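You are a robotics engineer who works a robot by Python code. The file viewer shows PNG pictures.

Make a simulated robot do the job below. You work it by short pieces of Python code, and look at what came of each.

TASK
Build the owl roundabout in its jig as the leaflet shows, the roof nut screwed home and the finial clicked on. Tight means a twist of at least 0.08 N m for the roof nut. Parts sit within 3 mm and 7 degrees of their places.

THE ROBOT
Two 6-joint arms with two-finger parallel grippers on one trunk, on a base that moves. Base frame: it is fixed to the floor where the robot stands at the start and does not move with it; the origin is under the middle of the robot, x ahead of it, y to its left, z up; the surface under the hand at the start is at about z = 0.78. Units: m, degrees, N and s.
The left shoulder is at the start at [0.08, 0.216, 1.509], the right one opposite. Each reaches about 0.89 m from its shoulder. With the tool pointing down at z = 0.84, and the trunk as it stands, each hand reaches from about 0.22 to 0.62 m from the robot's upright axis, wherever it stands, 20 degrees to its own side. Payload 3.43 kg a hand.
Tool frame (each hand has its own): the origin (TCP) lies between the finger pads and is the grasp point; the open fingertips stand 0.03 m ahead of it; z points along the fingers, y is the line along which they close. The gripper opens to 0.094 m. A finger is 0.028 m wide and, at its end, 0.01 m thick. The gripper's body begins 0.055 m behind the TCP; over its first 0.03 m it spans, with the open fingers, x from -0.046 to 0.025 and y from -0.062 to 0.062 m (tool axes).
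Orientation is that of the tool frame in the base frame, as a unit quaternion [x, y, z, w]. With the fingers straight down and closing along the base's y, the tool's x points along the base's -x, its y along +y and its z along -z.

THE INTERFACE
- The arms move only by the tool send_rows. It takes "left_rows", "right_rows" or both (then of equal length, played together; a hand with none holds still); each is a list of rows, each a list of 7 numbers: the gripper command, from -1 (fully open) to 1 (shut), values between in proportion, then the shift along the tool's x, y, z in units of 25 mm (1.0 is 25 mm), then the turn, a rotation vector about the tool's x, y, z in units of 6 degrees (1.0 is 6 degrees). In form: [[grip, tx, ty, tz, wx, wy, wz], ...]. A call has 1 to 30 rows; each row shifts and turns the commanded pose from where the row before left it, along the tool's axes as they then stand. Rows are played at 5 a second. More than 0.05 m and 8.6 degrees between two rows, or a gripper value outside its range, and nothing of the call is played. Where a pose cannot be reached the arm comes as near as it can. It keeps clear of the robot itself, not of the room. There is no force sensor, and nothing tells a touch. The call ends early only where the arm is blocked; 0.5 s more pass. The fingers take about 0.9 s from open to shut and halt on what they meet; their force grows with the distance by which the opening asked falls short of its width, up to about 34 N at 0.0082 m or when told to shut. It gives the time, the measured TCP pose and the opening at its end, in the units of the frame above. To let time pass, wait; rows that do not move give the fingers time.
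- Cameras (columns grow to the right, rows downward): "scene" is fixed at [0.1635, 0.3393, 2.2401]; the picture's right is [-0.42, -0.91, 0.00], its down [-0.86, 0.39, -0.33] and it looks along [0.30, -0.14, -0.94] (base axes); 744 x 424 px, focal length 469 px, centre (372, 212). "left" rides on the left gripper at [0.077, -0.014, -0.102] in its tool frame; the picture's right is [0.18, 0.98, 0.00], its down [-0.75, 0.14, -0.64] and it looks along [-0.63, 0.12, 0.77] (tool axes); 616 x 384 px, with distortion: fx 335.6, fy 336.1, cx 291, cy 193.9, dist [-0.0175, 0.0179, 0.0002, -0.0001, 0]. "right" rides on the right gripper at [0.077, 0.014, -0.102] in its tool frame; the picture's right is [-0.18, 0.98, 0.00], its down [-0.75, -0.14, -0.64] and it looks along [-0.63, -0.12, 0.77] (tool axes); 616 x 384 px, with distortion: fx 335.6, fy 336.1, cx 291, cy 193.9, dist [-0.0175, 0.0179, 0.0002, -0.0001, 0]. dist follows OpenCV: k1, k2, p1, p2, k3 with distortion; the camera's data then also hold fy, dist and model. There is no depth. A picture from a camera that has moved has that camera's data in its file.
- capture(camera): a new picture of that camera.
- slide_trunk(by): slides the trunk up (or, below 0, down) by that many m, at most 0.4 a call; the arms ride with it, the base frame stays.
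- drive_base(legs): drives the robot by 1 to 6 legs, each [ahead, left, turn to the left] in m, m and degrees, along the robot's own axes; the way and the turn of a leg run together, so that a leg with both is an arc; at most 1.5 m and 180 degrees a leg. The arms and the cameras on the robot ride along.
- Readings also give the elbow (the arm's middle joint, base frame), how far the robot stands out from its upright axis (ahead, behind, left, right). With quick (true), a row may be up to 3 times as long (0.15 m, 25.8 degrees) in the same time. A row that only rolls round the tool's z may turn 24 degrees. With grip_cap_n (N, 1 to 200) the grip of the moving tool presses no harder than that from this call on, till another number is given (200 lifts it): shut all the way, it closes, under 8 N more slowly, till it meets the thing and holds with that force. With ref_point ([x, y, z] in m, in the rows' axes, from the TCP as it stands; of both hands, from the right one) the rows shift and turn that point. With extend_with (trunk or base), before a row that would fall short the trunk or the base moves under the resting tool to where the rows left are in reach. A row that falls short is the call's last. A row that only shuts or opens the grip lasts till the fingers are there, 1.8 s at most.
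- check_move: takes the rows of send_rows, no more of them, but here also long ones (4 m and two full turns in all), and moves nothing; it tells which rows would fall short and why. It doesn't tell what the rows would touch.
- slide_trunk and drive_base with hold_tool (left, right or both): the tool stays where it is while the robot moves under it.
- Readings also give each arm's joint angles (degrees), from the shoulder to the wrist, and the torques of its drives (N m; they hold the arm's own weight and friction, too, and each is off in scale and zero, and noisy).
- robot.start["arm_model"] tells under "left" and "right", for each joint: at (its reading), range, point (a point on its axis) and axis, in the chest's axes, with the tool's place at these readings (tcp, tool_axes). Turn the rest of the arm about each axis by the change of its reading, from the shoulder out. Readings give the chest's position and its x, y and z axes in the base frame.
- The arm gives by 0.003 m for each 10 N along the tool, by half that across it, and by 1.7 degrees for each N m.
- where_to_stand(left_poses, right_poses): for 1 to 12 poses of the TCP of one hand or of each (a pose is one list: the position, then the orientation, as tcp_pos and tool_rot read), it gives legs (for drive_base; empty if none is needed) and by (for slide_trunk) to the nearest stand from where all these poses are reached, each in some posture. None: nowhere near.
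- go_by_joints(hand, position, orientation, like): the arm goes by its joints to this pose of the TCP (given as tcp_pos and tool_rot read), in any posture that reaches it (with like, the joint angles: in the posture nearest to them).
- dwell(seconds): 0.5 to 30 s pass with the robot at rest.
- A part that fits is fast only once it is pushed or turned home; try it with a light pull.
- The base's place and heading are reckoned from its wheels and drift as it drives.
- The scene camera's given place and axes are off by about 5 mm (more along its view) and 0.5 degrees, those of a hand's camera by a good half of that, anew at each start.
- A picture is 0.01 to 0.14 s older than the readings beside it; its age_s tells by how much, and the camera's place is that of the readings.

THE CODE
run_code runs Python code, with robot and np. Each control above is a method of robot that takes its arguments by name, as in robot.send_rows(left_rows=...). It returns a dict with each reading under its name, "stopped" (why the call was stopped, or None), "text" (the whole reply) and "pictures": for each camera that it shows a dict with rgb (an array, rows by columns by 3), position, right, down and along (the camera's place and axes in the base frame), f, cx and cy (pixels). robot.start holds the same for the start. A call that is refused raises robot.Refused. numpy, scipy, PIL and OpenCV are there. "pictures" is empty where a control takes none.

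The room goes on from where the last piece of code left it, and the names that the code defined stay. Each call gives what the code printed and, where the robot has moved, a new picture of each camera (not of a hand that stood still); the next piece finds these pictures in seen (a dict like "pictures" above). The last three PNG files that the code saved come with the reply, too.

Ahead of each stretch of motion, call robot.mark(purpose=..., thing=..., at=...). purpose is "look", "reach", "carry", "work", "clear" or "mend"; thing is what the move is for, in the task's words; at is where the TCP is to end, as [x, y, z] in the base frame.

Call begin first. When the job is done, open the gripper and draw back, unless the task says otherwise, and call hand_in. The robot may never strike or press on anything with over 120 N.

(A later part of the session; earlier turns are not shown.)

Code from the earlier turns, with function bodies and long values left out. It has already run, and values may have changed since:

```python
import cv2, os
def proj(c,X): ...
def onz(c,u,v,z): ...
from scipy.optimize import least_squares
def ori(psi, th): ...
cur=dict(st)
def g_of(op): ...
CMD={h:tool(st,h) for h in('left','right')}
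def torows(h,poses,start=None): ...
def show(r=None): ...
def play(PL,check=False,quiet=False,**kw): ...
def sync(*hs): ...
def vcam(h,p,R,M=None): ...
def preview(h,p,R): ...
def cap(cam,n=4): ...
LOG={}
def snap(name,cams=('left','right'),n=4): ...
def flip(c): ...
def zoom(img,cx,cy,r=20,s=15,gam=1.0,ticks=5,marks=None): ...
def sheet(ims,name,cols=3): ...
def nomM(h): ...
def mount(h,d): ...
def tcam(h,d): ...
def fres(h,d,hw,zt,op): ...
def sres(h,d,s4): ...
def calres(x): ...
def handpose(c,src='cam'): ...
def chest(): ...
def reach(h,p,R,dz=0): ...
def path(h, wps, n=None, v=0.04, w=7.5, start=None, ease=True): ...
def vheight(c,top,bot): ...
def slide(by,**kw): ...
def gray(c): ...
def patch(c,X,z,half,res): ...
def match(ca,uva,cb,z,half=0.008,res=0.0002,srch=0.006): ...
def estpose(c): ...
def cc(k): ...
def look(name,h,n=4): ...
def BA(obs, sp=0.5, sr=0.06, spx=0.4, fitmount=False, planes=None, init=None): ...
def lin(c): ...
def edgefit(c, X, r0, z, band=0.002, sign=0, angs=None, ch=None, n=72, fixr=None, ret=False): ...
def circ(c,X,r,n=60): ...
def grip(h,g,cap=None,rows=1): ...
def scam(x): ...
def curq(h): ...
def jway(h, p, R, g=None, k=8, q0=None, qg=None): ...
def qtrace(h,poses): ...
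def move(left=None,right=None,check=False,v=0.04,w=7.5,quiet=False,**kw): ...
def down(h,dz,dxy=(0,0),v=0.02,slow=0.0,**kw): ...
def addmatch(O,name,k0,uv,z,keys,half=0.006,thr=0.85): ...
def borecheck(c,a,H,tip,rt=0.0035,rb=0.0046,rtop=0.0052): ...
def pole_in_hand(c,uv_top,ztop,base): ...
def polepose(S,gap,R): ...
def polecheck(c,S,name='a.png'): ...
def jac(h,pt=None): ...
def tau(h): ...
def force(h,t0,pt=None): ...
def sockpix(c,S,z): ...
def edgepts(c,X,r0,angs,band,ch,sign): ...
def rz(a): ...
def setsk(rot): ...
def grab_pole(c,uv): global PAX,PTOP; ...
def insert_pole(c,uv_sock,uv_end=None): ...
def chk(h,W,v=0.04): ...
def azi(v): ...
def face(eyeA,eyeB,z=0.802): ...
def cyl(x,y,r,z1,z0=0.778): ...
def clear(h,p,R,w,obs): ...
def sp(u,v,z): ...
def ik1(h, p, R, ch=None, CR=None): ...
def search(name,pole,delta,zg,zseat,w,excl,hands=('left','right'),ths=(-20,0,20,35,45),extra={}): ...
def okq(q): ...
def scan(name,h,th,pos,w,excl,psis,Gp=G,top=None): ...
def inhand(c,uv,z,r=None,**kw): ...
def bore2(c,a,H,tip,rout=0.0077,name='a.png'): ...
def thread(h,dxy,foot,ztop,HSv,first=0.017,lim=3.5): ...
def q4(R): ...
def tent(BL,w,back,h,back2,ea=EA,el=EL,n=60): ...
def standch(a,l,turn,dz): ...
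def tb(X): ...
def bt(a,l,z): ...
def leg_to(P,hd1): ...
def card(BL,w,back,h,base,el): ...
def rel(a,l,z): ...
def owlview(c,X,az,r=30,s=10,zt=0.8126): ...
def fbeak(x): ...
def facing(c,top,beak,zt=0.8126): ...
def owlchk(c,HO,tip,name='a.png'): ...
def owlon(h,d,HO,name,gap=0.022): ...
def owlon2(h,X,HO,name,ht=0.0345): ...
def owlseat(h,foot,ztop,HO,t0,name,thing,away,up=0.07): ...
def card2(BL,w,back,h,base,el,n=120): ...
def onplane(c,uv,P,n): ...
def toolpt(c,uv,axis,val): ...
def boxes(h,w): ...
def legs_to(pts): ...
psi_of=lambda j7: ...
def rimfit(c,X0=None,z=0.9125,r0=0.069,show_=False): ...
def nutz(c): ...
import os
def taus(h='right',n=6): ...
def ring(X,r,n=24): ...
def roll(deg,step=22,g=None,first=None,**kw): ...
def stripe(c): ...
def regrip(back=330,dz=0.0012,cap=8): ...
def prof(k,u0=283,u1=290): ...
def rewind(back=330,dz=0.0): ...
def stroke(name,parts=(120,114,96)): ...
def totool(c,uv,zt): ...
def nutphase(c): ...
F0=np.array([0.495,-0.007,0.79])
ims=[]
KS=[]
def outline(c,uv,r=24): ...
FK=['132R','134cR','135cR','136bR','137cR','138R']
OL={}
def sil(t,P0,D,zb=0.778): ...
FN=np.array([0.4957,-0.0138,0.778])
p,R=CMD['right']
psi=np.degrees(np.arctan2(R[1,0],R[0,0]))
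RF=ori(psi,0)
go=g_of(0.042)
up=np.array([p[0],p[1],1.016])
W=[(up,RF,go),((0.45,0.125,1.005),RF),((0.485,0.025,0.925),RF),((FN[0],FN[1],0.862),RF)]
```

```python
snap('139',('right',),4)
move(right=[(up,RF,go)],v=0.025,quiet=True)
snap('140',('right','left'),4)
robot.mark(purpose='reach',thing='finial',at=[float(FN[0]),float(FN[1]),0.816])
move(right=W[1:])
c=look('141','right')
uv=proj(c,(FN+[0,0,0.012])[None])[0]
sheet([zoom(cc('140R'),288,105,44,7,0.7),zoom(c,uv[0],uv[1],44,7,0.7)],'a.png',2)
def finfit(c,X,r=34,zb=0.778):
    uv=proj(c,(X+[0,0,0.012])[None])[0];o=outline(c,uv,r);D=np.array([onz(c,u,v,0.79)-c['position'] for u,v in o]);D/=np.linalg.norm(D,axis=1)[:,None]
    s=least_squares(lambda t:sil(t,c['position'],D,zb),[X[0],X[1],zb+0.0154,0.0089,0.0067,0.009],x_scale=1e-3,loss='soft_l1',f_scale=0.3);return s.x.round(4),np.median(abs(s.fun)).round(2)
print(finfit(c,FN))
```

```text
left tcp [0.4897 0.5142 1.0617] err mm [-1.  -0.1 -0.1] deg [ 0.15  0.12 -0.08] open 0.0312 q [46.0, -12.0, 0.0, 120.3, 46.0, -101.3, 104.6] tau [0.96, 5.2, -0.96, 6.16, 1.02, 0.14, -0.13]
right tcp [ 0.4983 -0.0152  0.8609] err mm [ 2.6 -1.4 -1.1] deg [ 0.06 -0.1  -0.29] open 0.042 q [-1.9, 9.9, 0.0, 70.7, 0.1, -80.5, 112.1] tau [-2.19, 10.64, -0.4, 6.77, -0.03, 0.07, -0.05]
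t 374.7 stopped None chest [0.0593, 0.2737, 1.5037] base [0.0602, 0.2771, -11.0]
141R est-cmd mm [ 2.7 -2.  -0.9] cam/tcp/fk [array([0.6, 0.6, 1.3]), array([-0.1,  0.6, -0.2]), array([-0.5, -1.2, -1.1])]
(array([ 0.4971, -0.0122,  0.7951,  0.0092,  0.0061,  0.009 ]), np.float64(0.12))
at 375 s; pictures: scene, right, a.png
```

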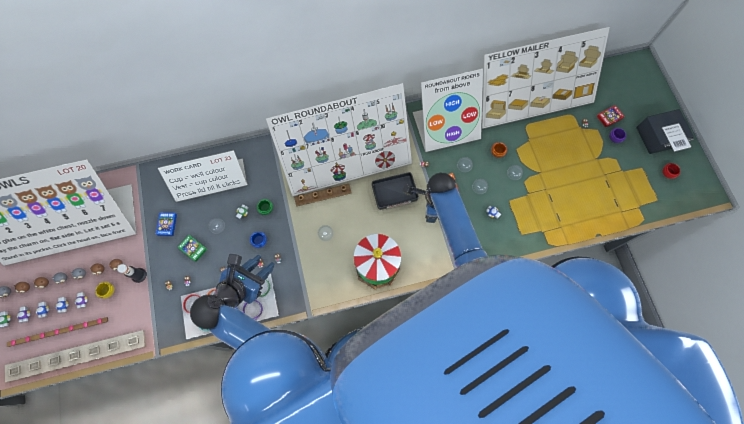

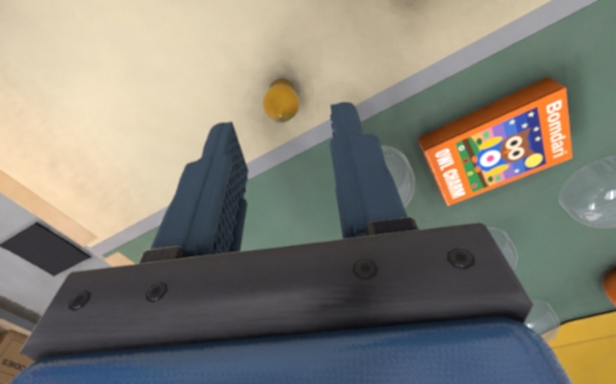

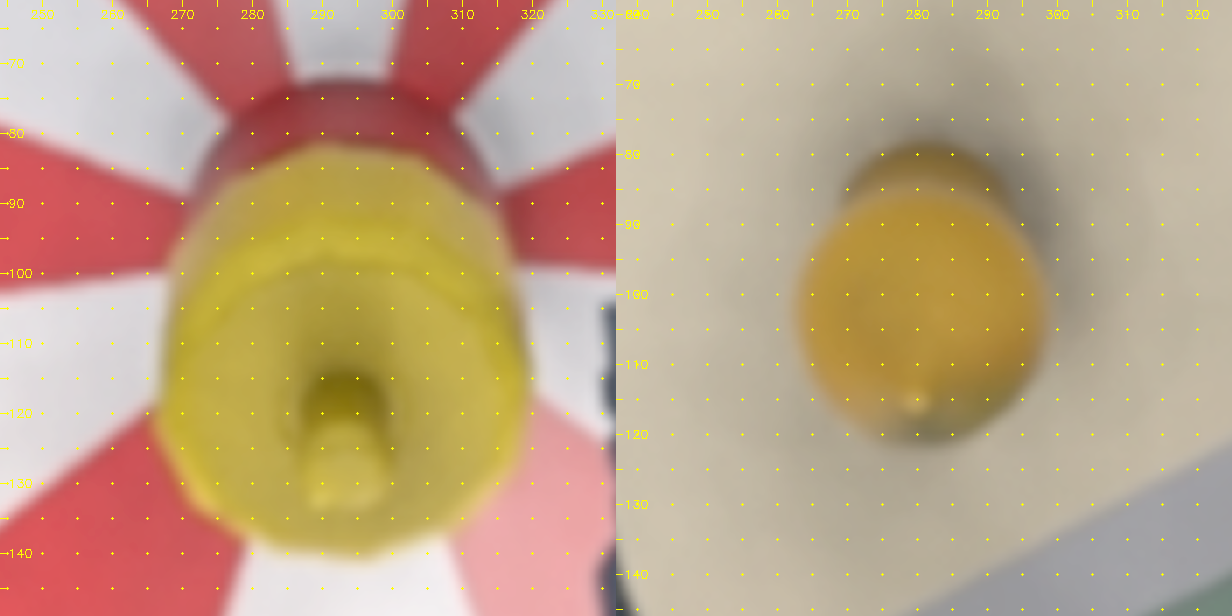

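```python
def finxy(c,X,r=34,zb=0.778):
    uv=proj(c,(X+[0,0,0.012])[None])[0];o=outline(c,uv,r);D=np.array([onz(c,u,v,0.79)-c['position'] for u,v in o]);D/=np.linalg.norm(D,axis=1)[:,None]
    s=least_squares(lambda t:sil([t[0],t[1],zb+0.016,t[2],0.0065,0.009],c['position'],D,zb),[X[0],X[1],0.009],x_scale=1e-3,loss='soft_l1',f_scale=0.3);return s.x.round(4),np.median(abs(s.fun)).round(2)
x,e=finxy(c,FN);print(x,e);FN=np.array([x[0],x[1],0.778])
move(right=[((FN[0],FN[1],0.8168),RF)],v=0.02)
c=look('142','right');print(c['p'],finfit(c,FN,44),finxy(c,FN,44))
x,e=finxy(c,FN,44);print('in tool',c['R'].T@(np.array([x[0],x[1],0.794])-c['p']))
zoom_=zoom(c,286,135,64,6,0.7);sheet([zoom_],'a.png',1)
```

```text
[ 0.4967 -0.0125  0.0092] 0.15
left tcp [0.4899 0.514  1.0617] err mm [-0.8 -0.3 -0.1] deg [ 0.15  0.12 -0.08] open 0.0312 q [46.0, -12.0, 0.0, 120.3, 46.0, -101.3, 104.6] tau [1.2, 4.75, -0.9, 6.27, 1.03, 0.14, -0.2]
right tcp [ 0.4959 -0.0108  0.8156] err mm [-0.8  1.7 -1.2] deg [0.   0.   0.12] open 0.042 q [-2.5, 12.5, 0.0, 58.8, 0.1, -71.2, 112.2] tau [-1.76, 12.35, -0.82, 6.13, 0.01, 0.13, -0.09]
t 375.7 stopped None chest [0.0591, 0.2749, 1.505] base [0.0602, 0.2771, -11.0]
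142R est-cmd mm [-0.7  1.3 -0.3] cam/tcp/fk [array([ 0.4, -0.6, -0. ]), array([-0.1,  0.4, -0.9]), array([-0.4,  0.2,  0.9])]
[ 0.496  -0.0112  0.8165] (array([ 0.4974, -0.0114,  0.7941,  0.0091,  0.0065,  0.0217]), np.float64(0.18)) (array([ 0.4974, -0.0115,  0.0091]), np.float64(0.18))
in tool [0.0005 0.0013 0.0225]
at 376 s; pictures: scene, right, a.png
```

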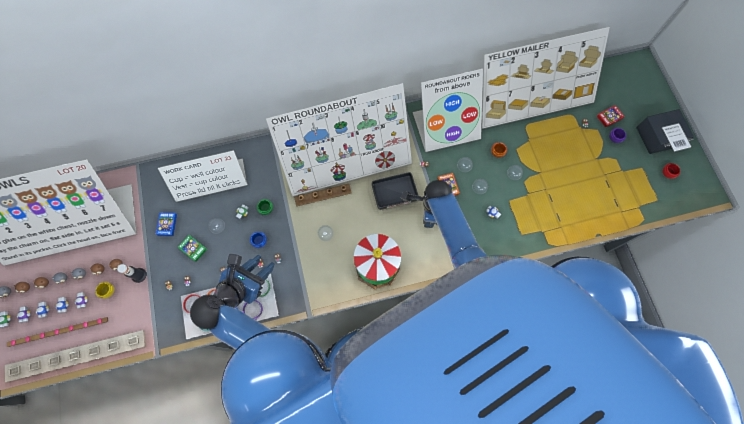

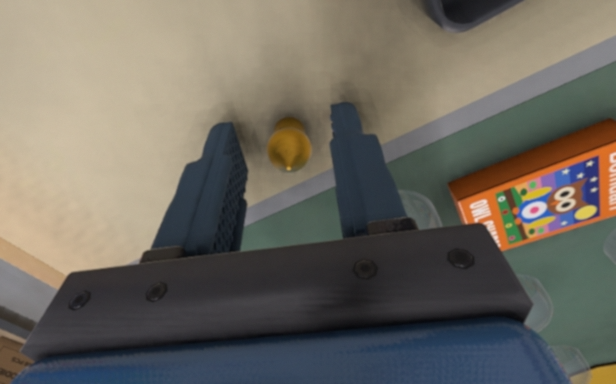

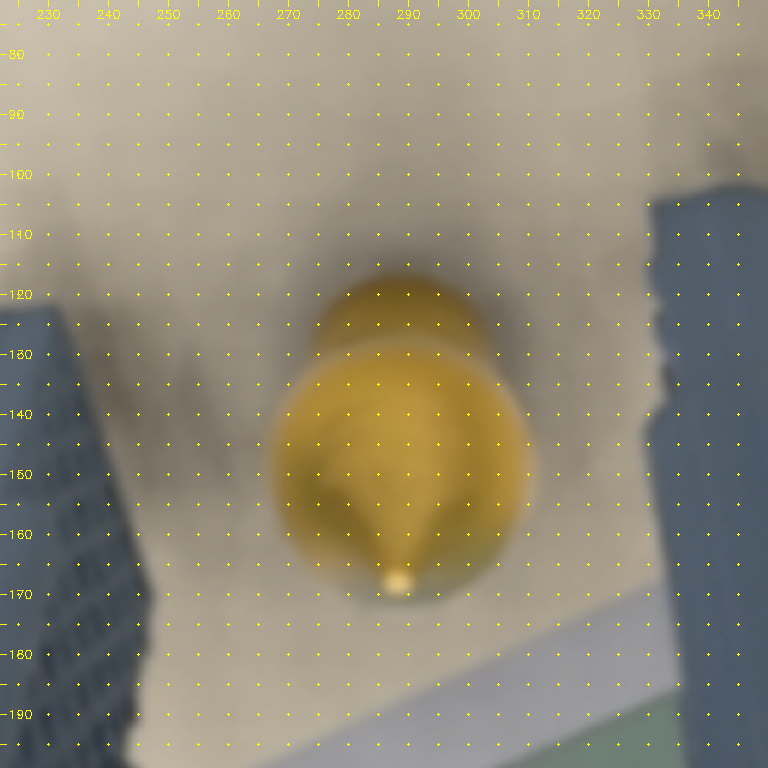

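```python
p,R=CMD['right']
play({'right':[(p+R@np.array([0.0003,0.0014,0]),R,g_of(0.028))]},quiet=True)
c=look('143','right');x,e=finxy(c,FN,30);o=c['R'].T@(np.array([x[0],x[1],0.794])-c['p']);print(x,e,'in tool',o,cur['right_opening'])
if abs(o[1]+0.0002)<0.0009:
    grip('right',1.0,cap=20)
    c=look('144','right')
sheet([zoom(cc('143R'),286,140,50,7,0.7),zoom(c,286,140,50,7,0.7)],'a.png',2)
```

```text
143R est-cmd mm [-1.9  1.1 -0.6] cam/tcp/fk [array([ 0.7, -0.8,  0.2]), array([ 0.2,  0.3, -0.6]), array([-0.9,  0.5,  0.4])]
[ 0.4966 -0.0122  0.0088] 0.24 in tool [-0.0008  0.0018  0.0218] 0.03
at 377 s; pictures: scene, right, a.png
```

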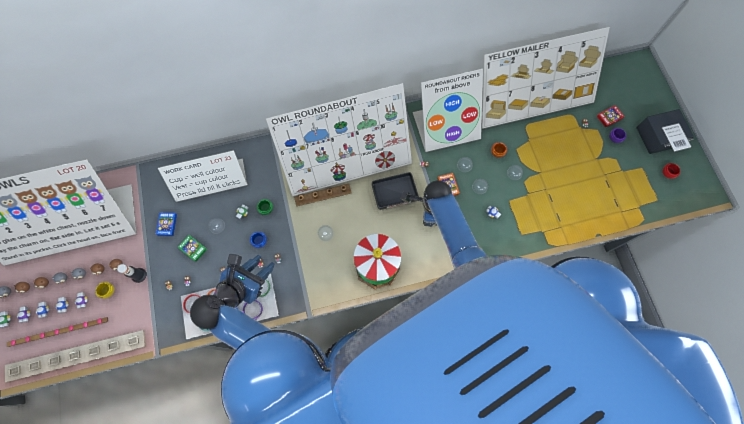

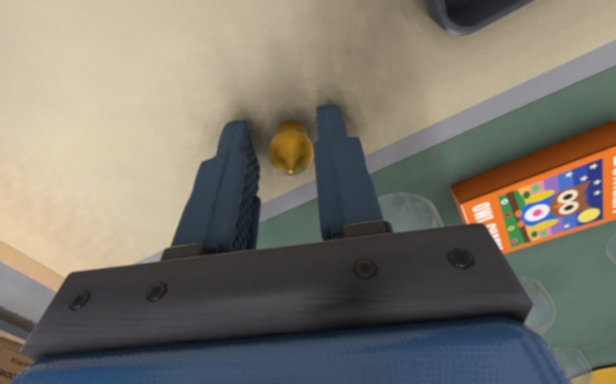

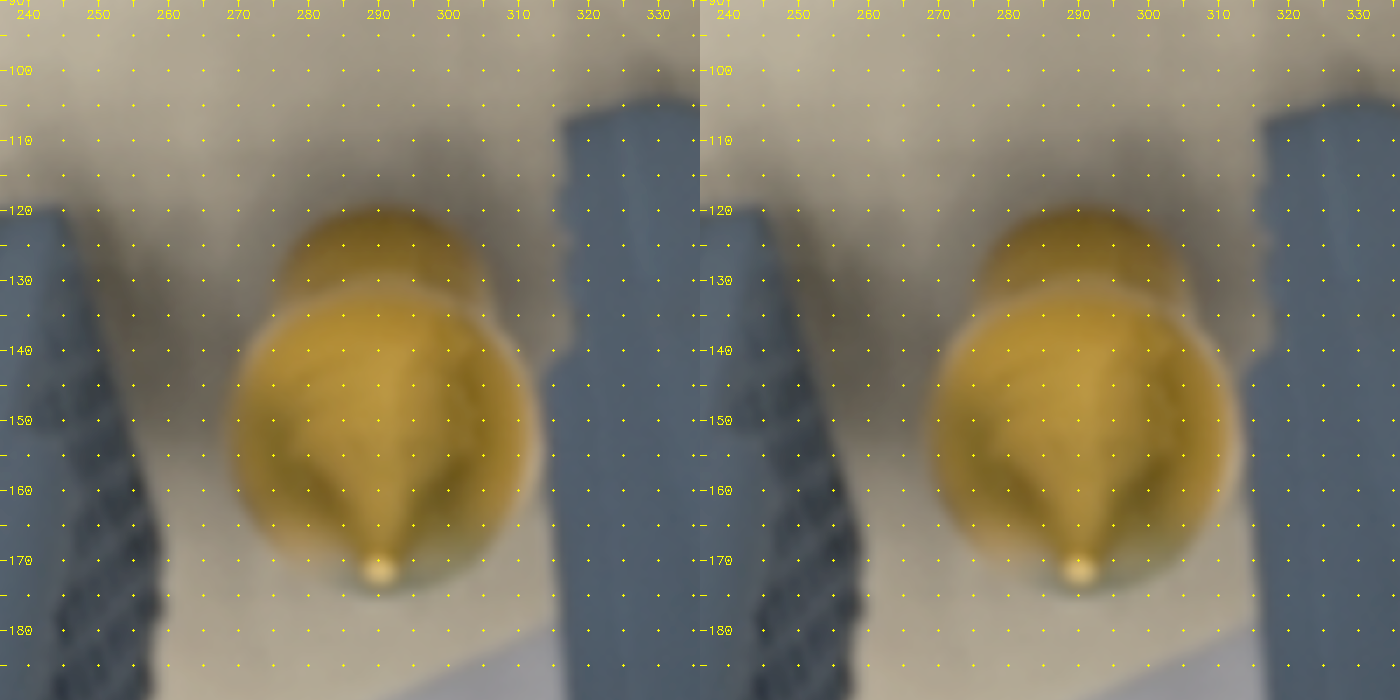

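```python
p,R=CMD['right']
play({'right':[(p+R@np.array([-0.0003,0.0017,0.0]),R,g_of(0.028))]},quiet=True)
c=look('144','right');x,e=finxy(c,FN,30);o=c['R'].T@(np.array([x[0],x[1],0.794])-c['p']);print(x,e,'in tool',o,cur['right_opening'])
c0=c
if abs(o[1]+0.0002)<0.0011:
    grip('right',1.0,cap=20)
    c=look('145','right')
sheet([zoom(c0,286,140,50,7,0.7),zoom(c,286,140,50,7,0.7)],'a.png',2)
```

```text
144R est-cmd mm [0.6 0.2 0.8] cam/tcp/fk [array([ 1.1, -1.1, -0.1]), array([-0.3,  0.5, -0.3]), array([-0.8,  0.5,  0.5])]
[ 0.4964 -0.0126  0.0089] 0.26 in tool [-0.0014 -0.0002  0.0226] 0.0281
left tcp [0.4897 0.5142 1.0618] err mm [-1.  -0.1  0. ] deg [ 0.15  0.12 -0.08] open 0.0312 q [46.0, -12.0, 0.0, 120.3, 46.0, -101.3, 104.6] tau [1.23, 4.88, -1.17, 6.44, 1.03, 0.2, -0.2]
right tcp [ 0.497  -0.0109  0.8158] err mm [-0.3  0.6 -0.8] deg [-0.12  0.16 -0.06] open 0.0185 q [-2.5, 13.0, 0.0, 58.0, 0.0, -71.0, 112.2] tau [-0.96, 12.56, -0.3, 6.1, -0.01, 0.06, -0.1]
t 378.9 stopped None chest [0.0586, 0.2752, 1.505] base [0.0602, 0.2771, -11.0]
145R est-cmd mm [ 0.2 -0.1 -0.3] cam/tcp/fk [array([ 0.8, -0.9, -0.3]), array([-0.5,  0.7, -0.5]), array([-0.3,  0.1,  0.8])]
at 379 s; pictures: scene, right, a.png
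```

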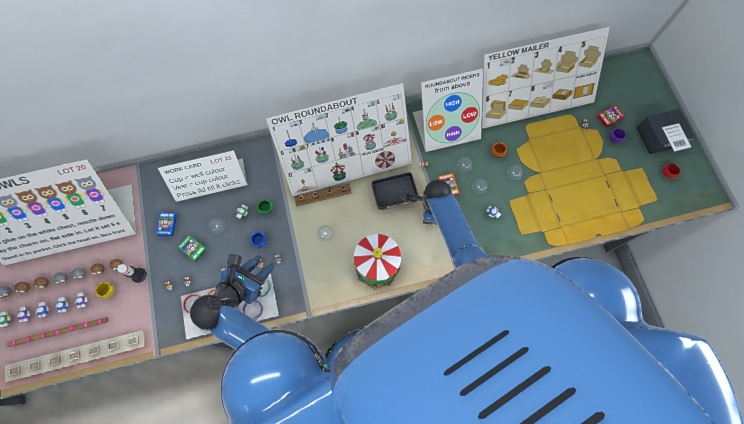

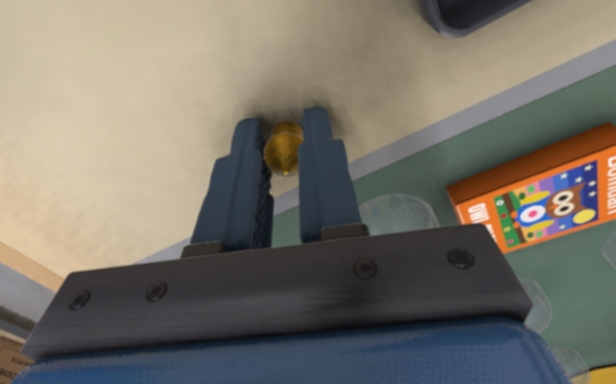

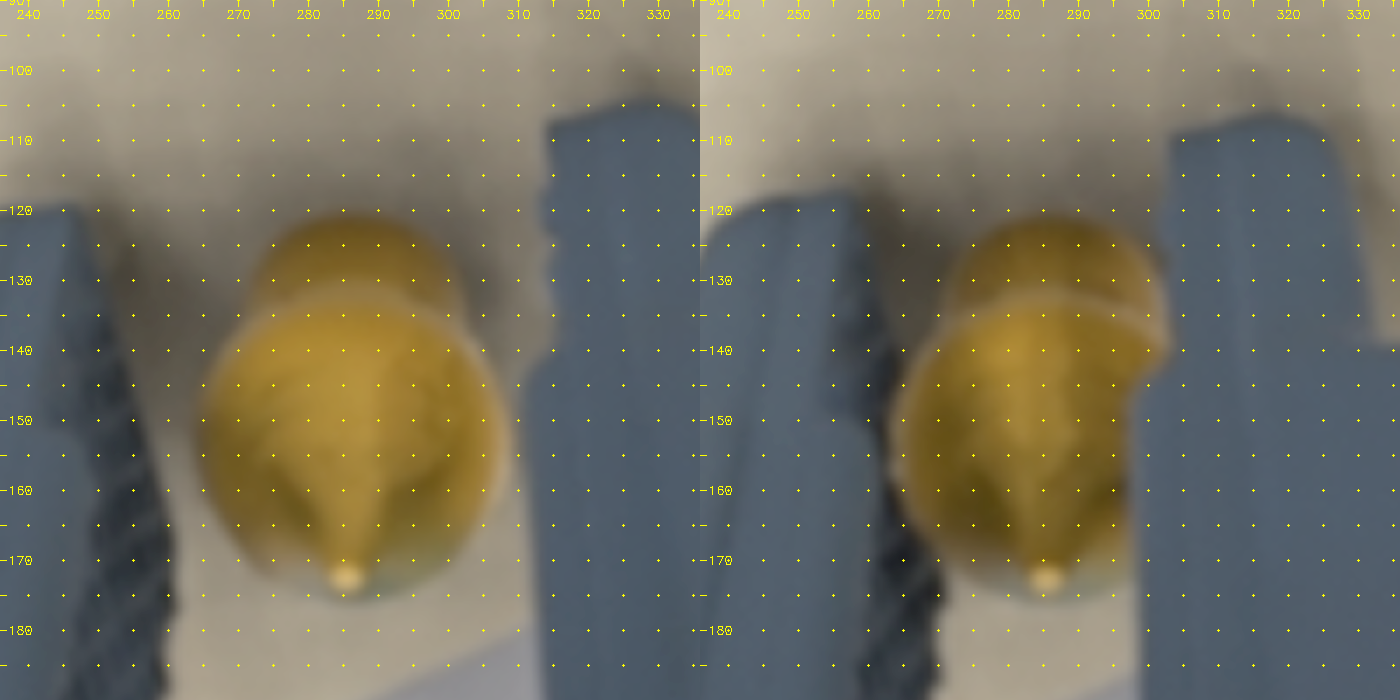

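```python
HF=np.array([-0.0012,-0.0002,0.0383])
c0=cc('140R');c1=cc('139R')
sheet([zoom(c0,293,122,22,14,0.7),zoom(c1,291,160,22,14,0.7)],'b.png',2)
print(onz(c0,293.3,127.3,0.973),rimfit(c0),rimfit(c1),c0['p'],c1['p'])
PG=onz(c0,293.3,127.3,0.973)
T=PG-RF@HF+[0,0,0.010];print(T)
robot.mark(purpose='carry',thing='finial',at=[float(T[0]),float(T[1]),1.001])
p,R=CMD['right']
move(right=[((p[0],p[1],0.85),RF,1.0,0.025),((0.485,0.025,0.93),RF),((0.45,0.125,1.012),RF),((T[0]+0.006,T[1]-0.02,T[2]+0.001),RF),(T,RF,1.0,0.02)])
c=look('146','right')
sheet([zoom(c,286,130,56,8,0.7)],'a.png',1)
```

```text
[0.4225 0.2074 0.973 ] (array([0.4211, 0.2062, 0.0693]), 99, np.float64(0.09942514534760916)) (array([0.4222, 0.2058, 0.0693]), 109, np.float64(0.0930370602580527)) [0.4199 0.2094 1.0143] [0.4212 0.2078 0.98  ]
[0.4233 0.2083 1.0213]
left tcp [0.4899 0.5141 1.0617] err mm [-0.8 -0.2 -0.1] deg [ 0.15  0.12 -0.08] open 0.0312 q [46.0, -12.0, 0.0, 120.3, 46.0, -101.3, 104.6] tau [1.18, 5.03, -1.18, 6.08, 1.02, 0.16, -0.19]
right tcp [0.4208 0.2065 1.0214] err mm [-2.5 -1.8  0.1] deg [0.04 0.16 0.12] open 0.0185 q [-37.2, 2.3, 0.0, 109.2, 0.0, -111.6, 146.8] tau [-0.78, 10.15, -0.61, 7.22, 0.06, 0.02, -0.1]
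t 381.5 stopped None chest [0.059, 0.2751, 1.505] base [0.0602, 0.2772, -11.0]
146R est-cmd mm [-3.1 -1.1  0.1] cam/tcp/fk [array([ 0.4,  0.6, -0. ]), array([ 0.6, -0.7, -0. ]), array([-1. ,  0.2,  0. ])]
at 382 s; pictures: scene, right, b.png, a.png
```

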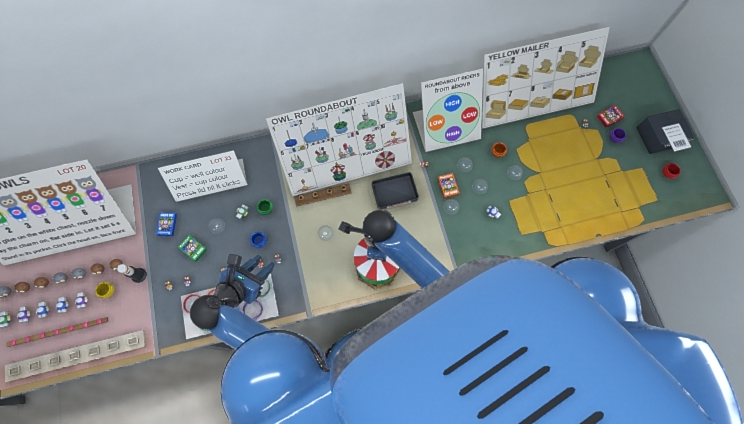

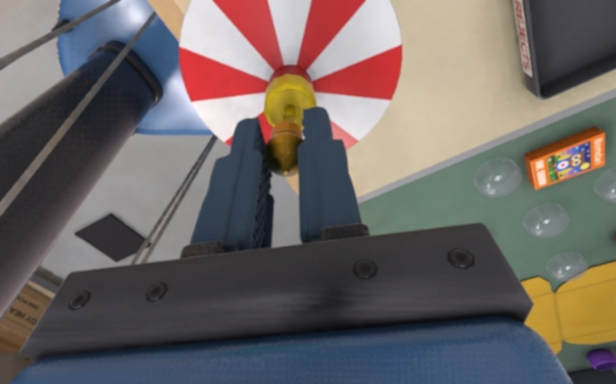

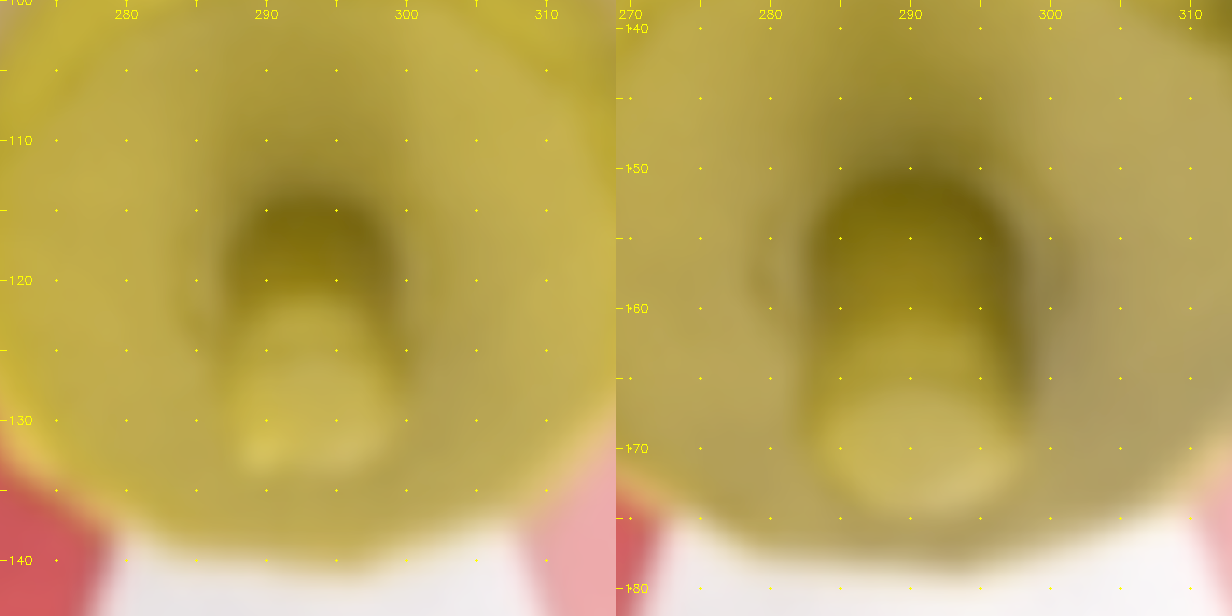

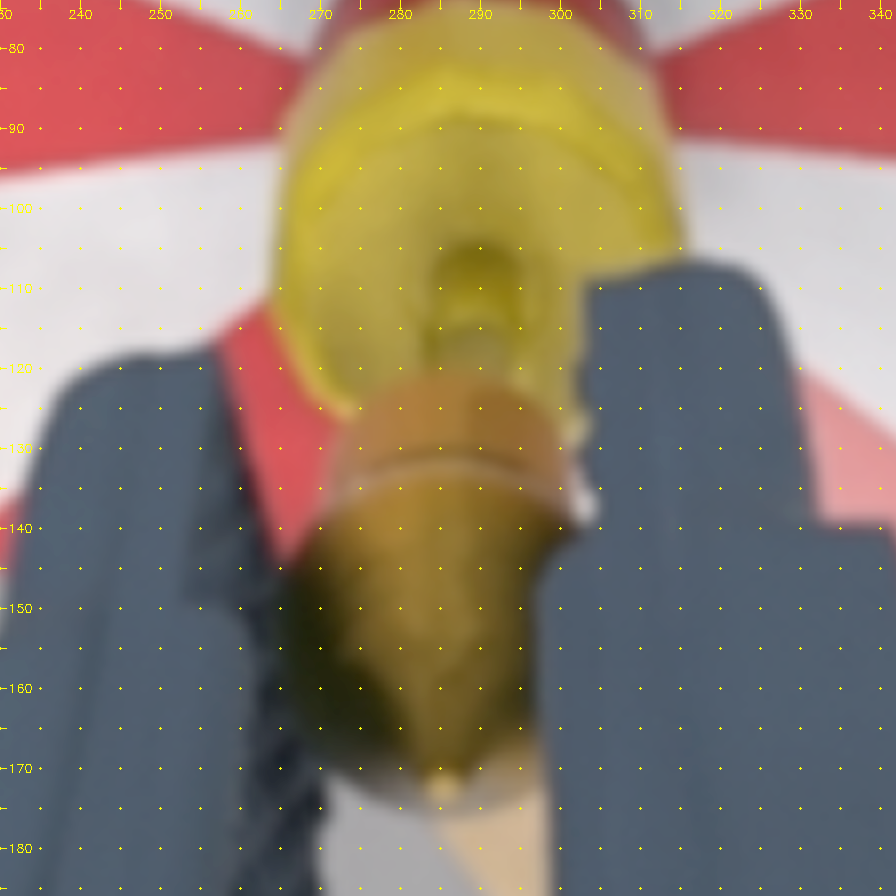

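```python
KK=['130R','131R','132R','136aR','136bR','136cR','137cR','138R','139R','140R','146R']
sheet([zoom(cc(k),287,160 if i<9 else (122,112)[i-9],20,11,0.8) for i,k in enumerate(KK)],'a.png',4)
```

```text
at 382 s; pictures: a.png
```

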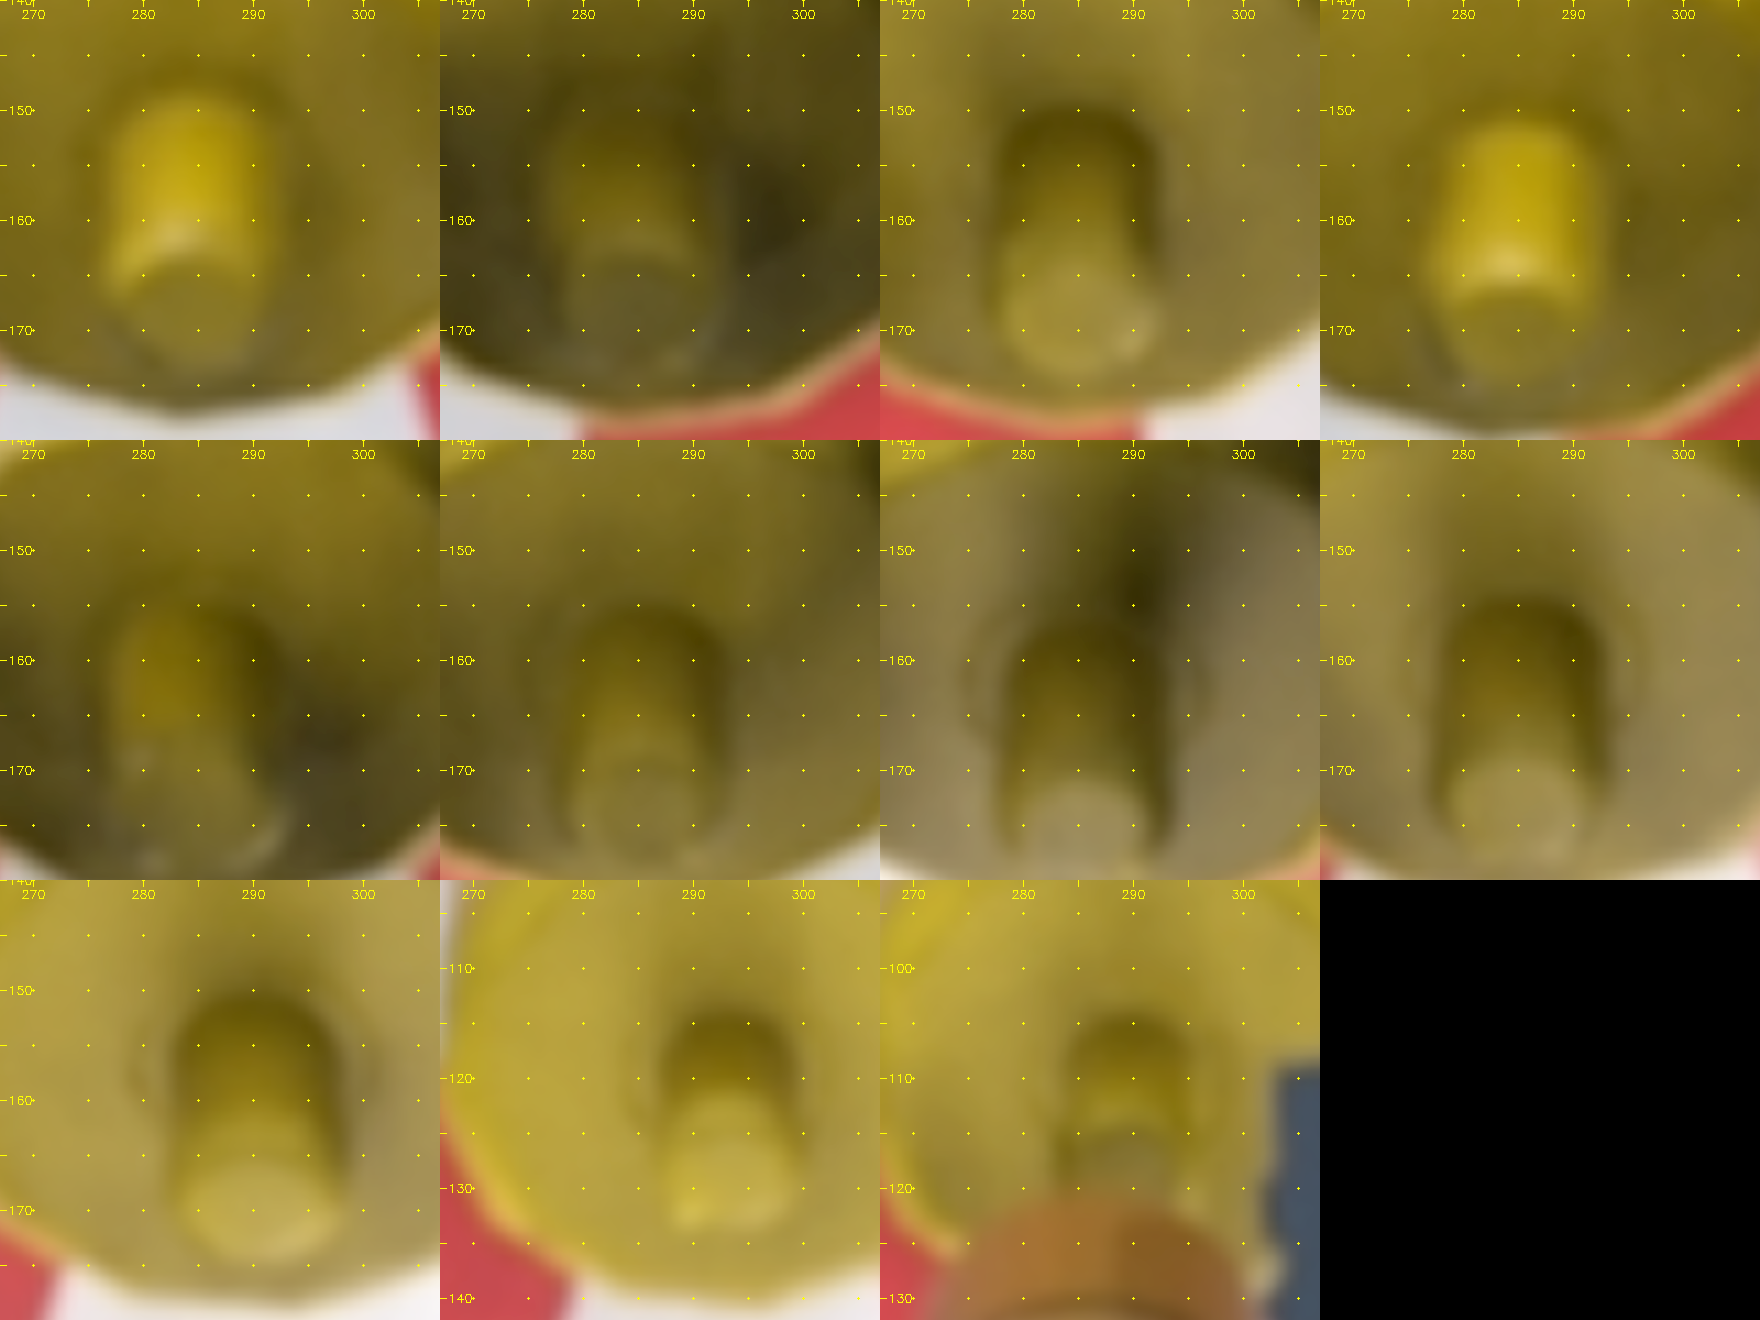

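```python
PT={'130R':(284.3,168,.0033),'131R':(284.7,168,.0030),'132R':(285,168.3,.0026),'136aR':(284.8,170.3,0),'136cR':(285.3,174,0),'137cR':(285.3,176,0),'138R':(285.2,174,0),'139R':(290.6,170.3,0),'140R':(293.5,129,0),'146R':(289,118.5,0)}
RC={k:rimfit(cc(k))[0] for k in PT};CC={k:cc(k) for k in PT}
f=lambda t:np.concatenate([(onz(CC[k],u,v,t[2]+dz)[:2]-RC[k][:2]-t[:2])*1000 for k,(u,v,dz) in PT.items()])
s=least_squares(f,[0,0,0.973],x_scale=1e-3);print(s.x,s.fun.reshape(-1,2).round(1).T)
f=lambda t:np.concatenate([(onz(CC[k],u,v,t[2]+dz)[:2]-t[:2])*1000 for k,(u,v,dz) in PT.items()])
s2=least_squares(f,[0.42,0.21,0.973],x_scale=1e-3);print(s2.x,s2.fun.reshape(-1,2).round(1).T)
c=cc('146R')
for z in(0.968,0.970,0.972,0.974):
    X=onz(c,289,118.5,z);print(z,X,'peg - finial axis in tool',((c['R'].T@(X-c['p'])-HF)*1000).round(1))
print('finial',proj(c,np.array([c['p']+c['R']@(HF+[0.0065,0,0]),c['p']+c['R']@HF,c['p']+c['R']@(HF-[0,0,0.016]),c['p']+c['R']@(HF-[0,0,0.03])])))
```

```text
[-0.0001 -0.      0.9719] [[-0.2 -0.3  0.5 -0.4  0.3 -0.3 -0.4  0.   0.6  0.2]
 [-0.1  0.1 -0.   0.5 -0.1 -0.7  0.  -0.1 -0.   0.4]]
[0.4222 0.2075 0.9738] [[-0.6 -1.   0.4 -0.4  0.8  0.4 -0.4  0.9  0.1 -0.1]
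 [ 0.3  1.9  1.5  0.4 -1.2 -1.3 -0.2 -0.9 -0.6  0.2]]
0.968 [0.4201 0.2055 0.968 ] peg - finial axis in tool [-0.3  1.1 15.1]
0.97 [0.4208 0.2062 0.97  ] peg - finial axis in tool [ 0.7  1.3 13.1]
0.972 [0.4215 0.207  0.972 ] peg - finial axis in tool [ 1.7  1.5 11.1]
0.974 [0.4222 0.2078 0.974 ] peg - finial axis in tool [2.7 1.7 9.1]
finial [[283.7867 121.1476]
 [286.4499 133.2573]
 [285.9854 151.6855]
 [285.511  170.5202]]
at 382 s; pictures: none, as the robot has not moved
```

```python
p,R=CMD['right']
rim0=RC['146R'].copy();off=onz(c,289,118.5,0.972)[:2]-rim0[:2];print(off)
def finoff(c):
    x=rimfit(c)[0];X=np.r_[x[:2]+off/2,0.972];return c['R'].T@(X-c['p'])-HF
print(finoff(c)*1000)
move(right=[(p+R@np.array([0.0016,0.0014,0.008]),R)],v=0.005,quiet=True)
c=look('147','right');print(finoff(c)*1000,cur['right_joint torques']);t0=tau('right')
Xp=np.r_[rimfit(c)[0][:2]+off/2,0.972]
ax=lambda c,dz:c['p']+c['R']@(HF+[0,0,dz])
def ovl(c):
    zt=(c['p']+c['R']@HF)[2];b=ax(c,zt-0.9625)
    return [proj(c,ring(b,0.003,25)),proj(c,ring(ax(c,0),0.0065,25))]
sheet([zoom(c,287,122,36,10,0.7),zoom(c,287,122,36,10,0.7,1000,marks=ovl(c))],'a.png',2)
```

```text
[0.0002 0.0004]
[ 1.5124  1.5116 11.1126]
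147R est-cmd mm [ 0.2  0.7 -1.1] cam/tcp/fk [array([ 0.8, -1. , -0.8]), array([-0.8,  0.3,  0.1]), array([-0. ,  0.7,  0.7])]
[-0.4395  0.4548  1.9778] [-1.25, 9.47, -0.22, 7.22, 0.0, 0.13, -0.1]
at 382 s; pictures: scene, right, a.png
```

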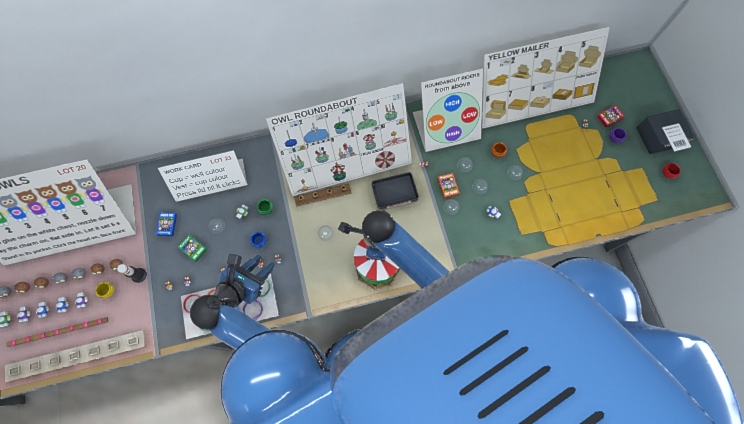

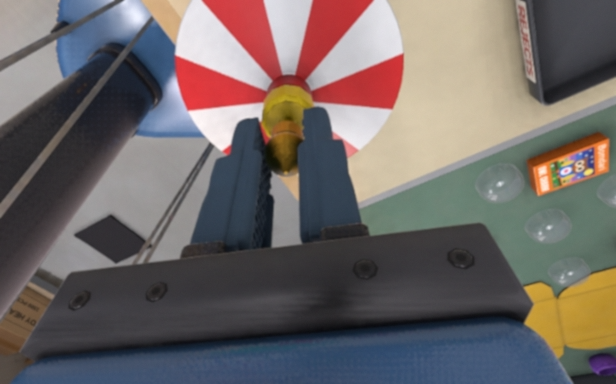

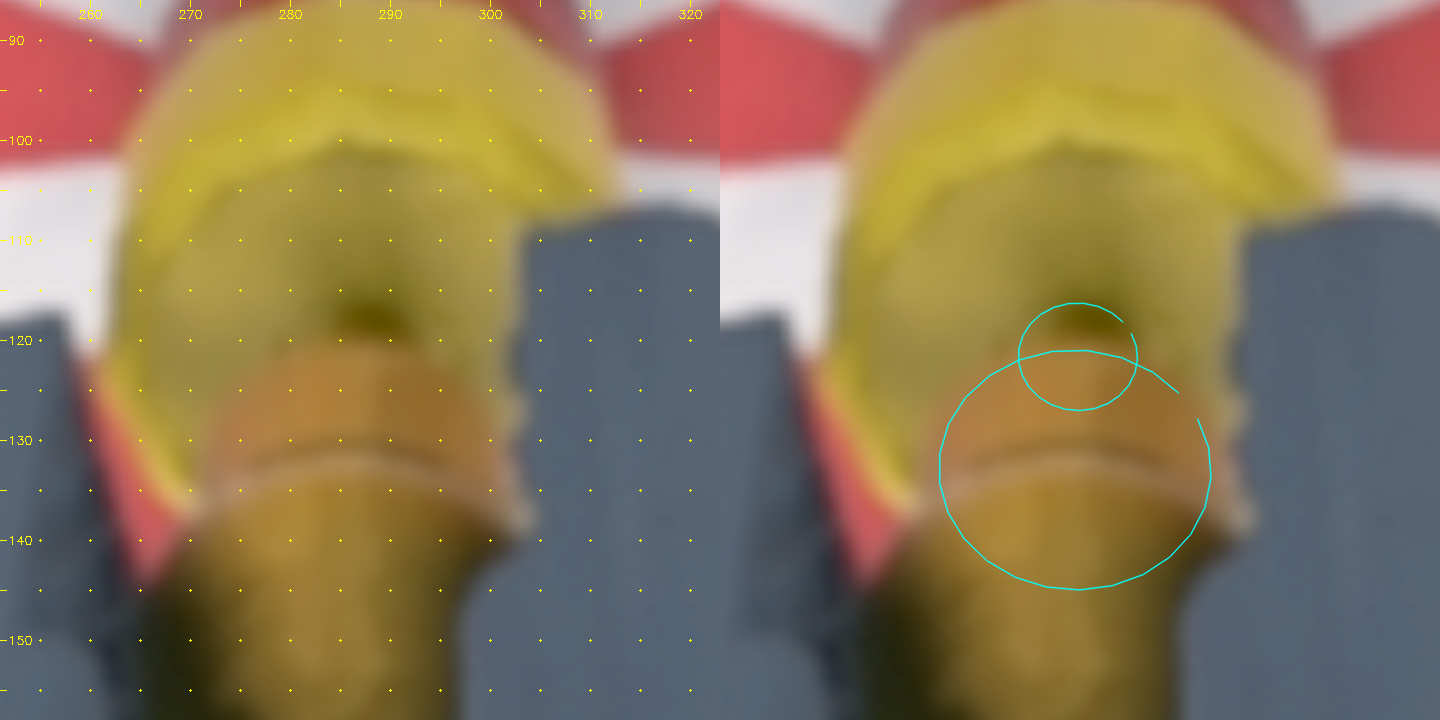

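```python
p,R=CMD['right']
robot.mark(purpose='work',thing='finial',at=[float(p[0]),float(p[1]),1.000])
move(right=[(p+R@np.array([-0.0002,0.0004,0.007]),R)],v=0.003,quiet=True)
snap('148',('right',),4);c=cc('148R');print(finoff(c)*1000,c['p'],CMD['right'][0],cur['right_joint torques'],force('right',t0),cur['right_opening'])
sheet([zoom(cc('147R'),287,135,46,8,0.7),zoom(c,287,135,46,8,0.7)],'a.png',2)
```

```text
[-0.8561 -1.2525 -4.2527] [0.4243 0.2074 1.006 ] [0.4226 0.2083 1.0053] [-1.55, 9.19, -0.16, 6.14, -0.32, 0.33, -0.11] ('hand pushes with', array([ 1.6, -0.7, -3.5]), 'z only', np.float64(-2.8)) 0.0185
at 383 s; pictures: scene, right, a.png
```

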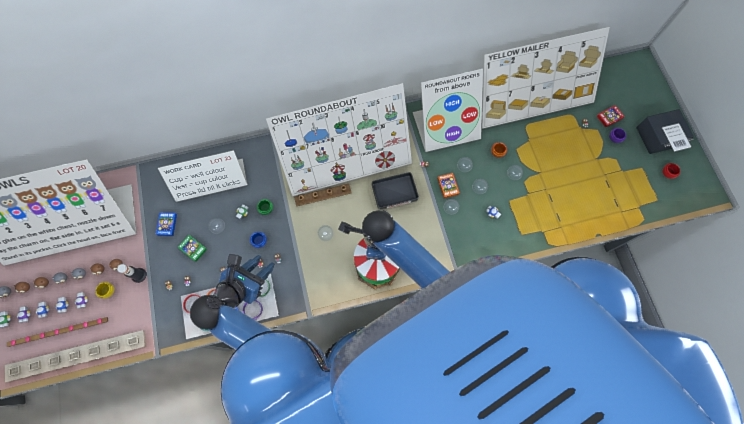

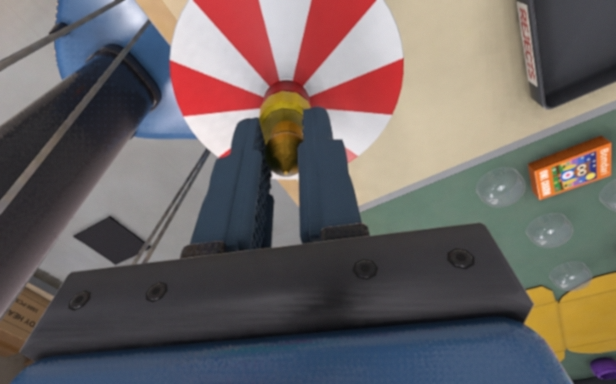

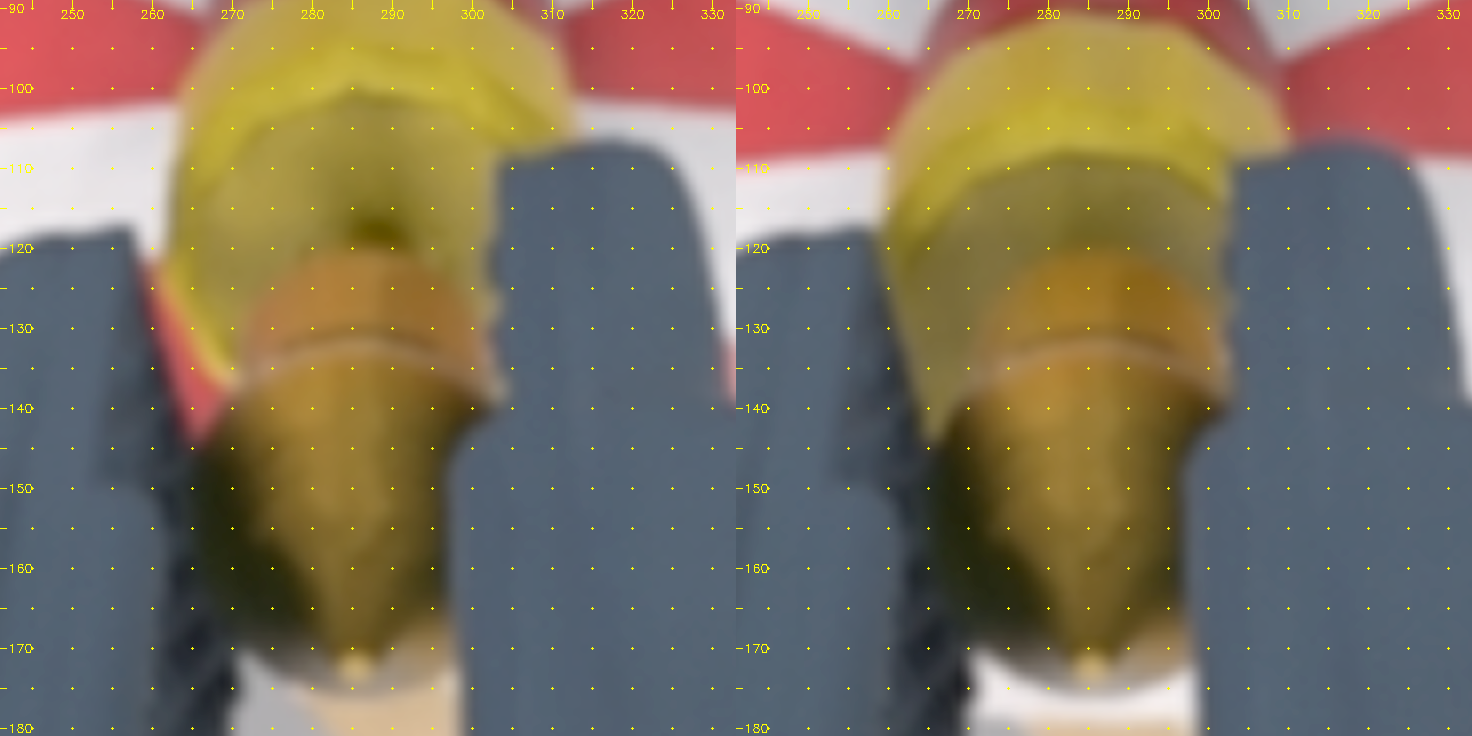

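```python
p,R=CMD['right']
move(right=[(p+R@np.array([-0.0003,-0.0006,0.0045]),R)],v=0.0025,quiet=True)
snap('149',('right',),4);c=cc('149R');print(finoff(c)*1000,c['p'],CMD['right'][0],cur['right_joint torques'],force('right',t0),cur['right_opening'])
sheet([zoom(cc('148R'),287,135,46,8,0.7),zoom(c,287,135,46,8,0.7)],'a.png',2)
```

```text
[-0.4246 -0.8276 -7.1202] [0.4238 0.2081 1.0032] [0.422  0.2083 1.0008] [-0.02, 7.26, -0.93, 5.2, -0.38, 0.0, -0.15] ('hand pushes with', array([ 0.4, -2.1, -6. ]), 'z only', np.float64(-6.4)) 0.0185
at 384 s; pictures: scene, right, a.png
```

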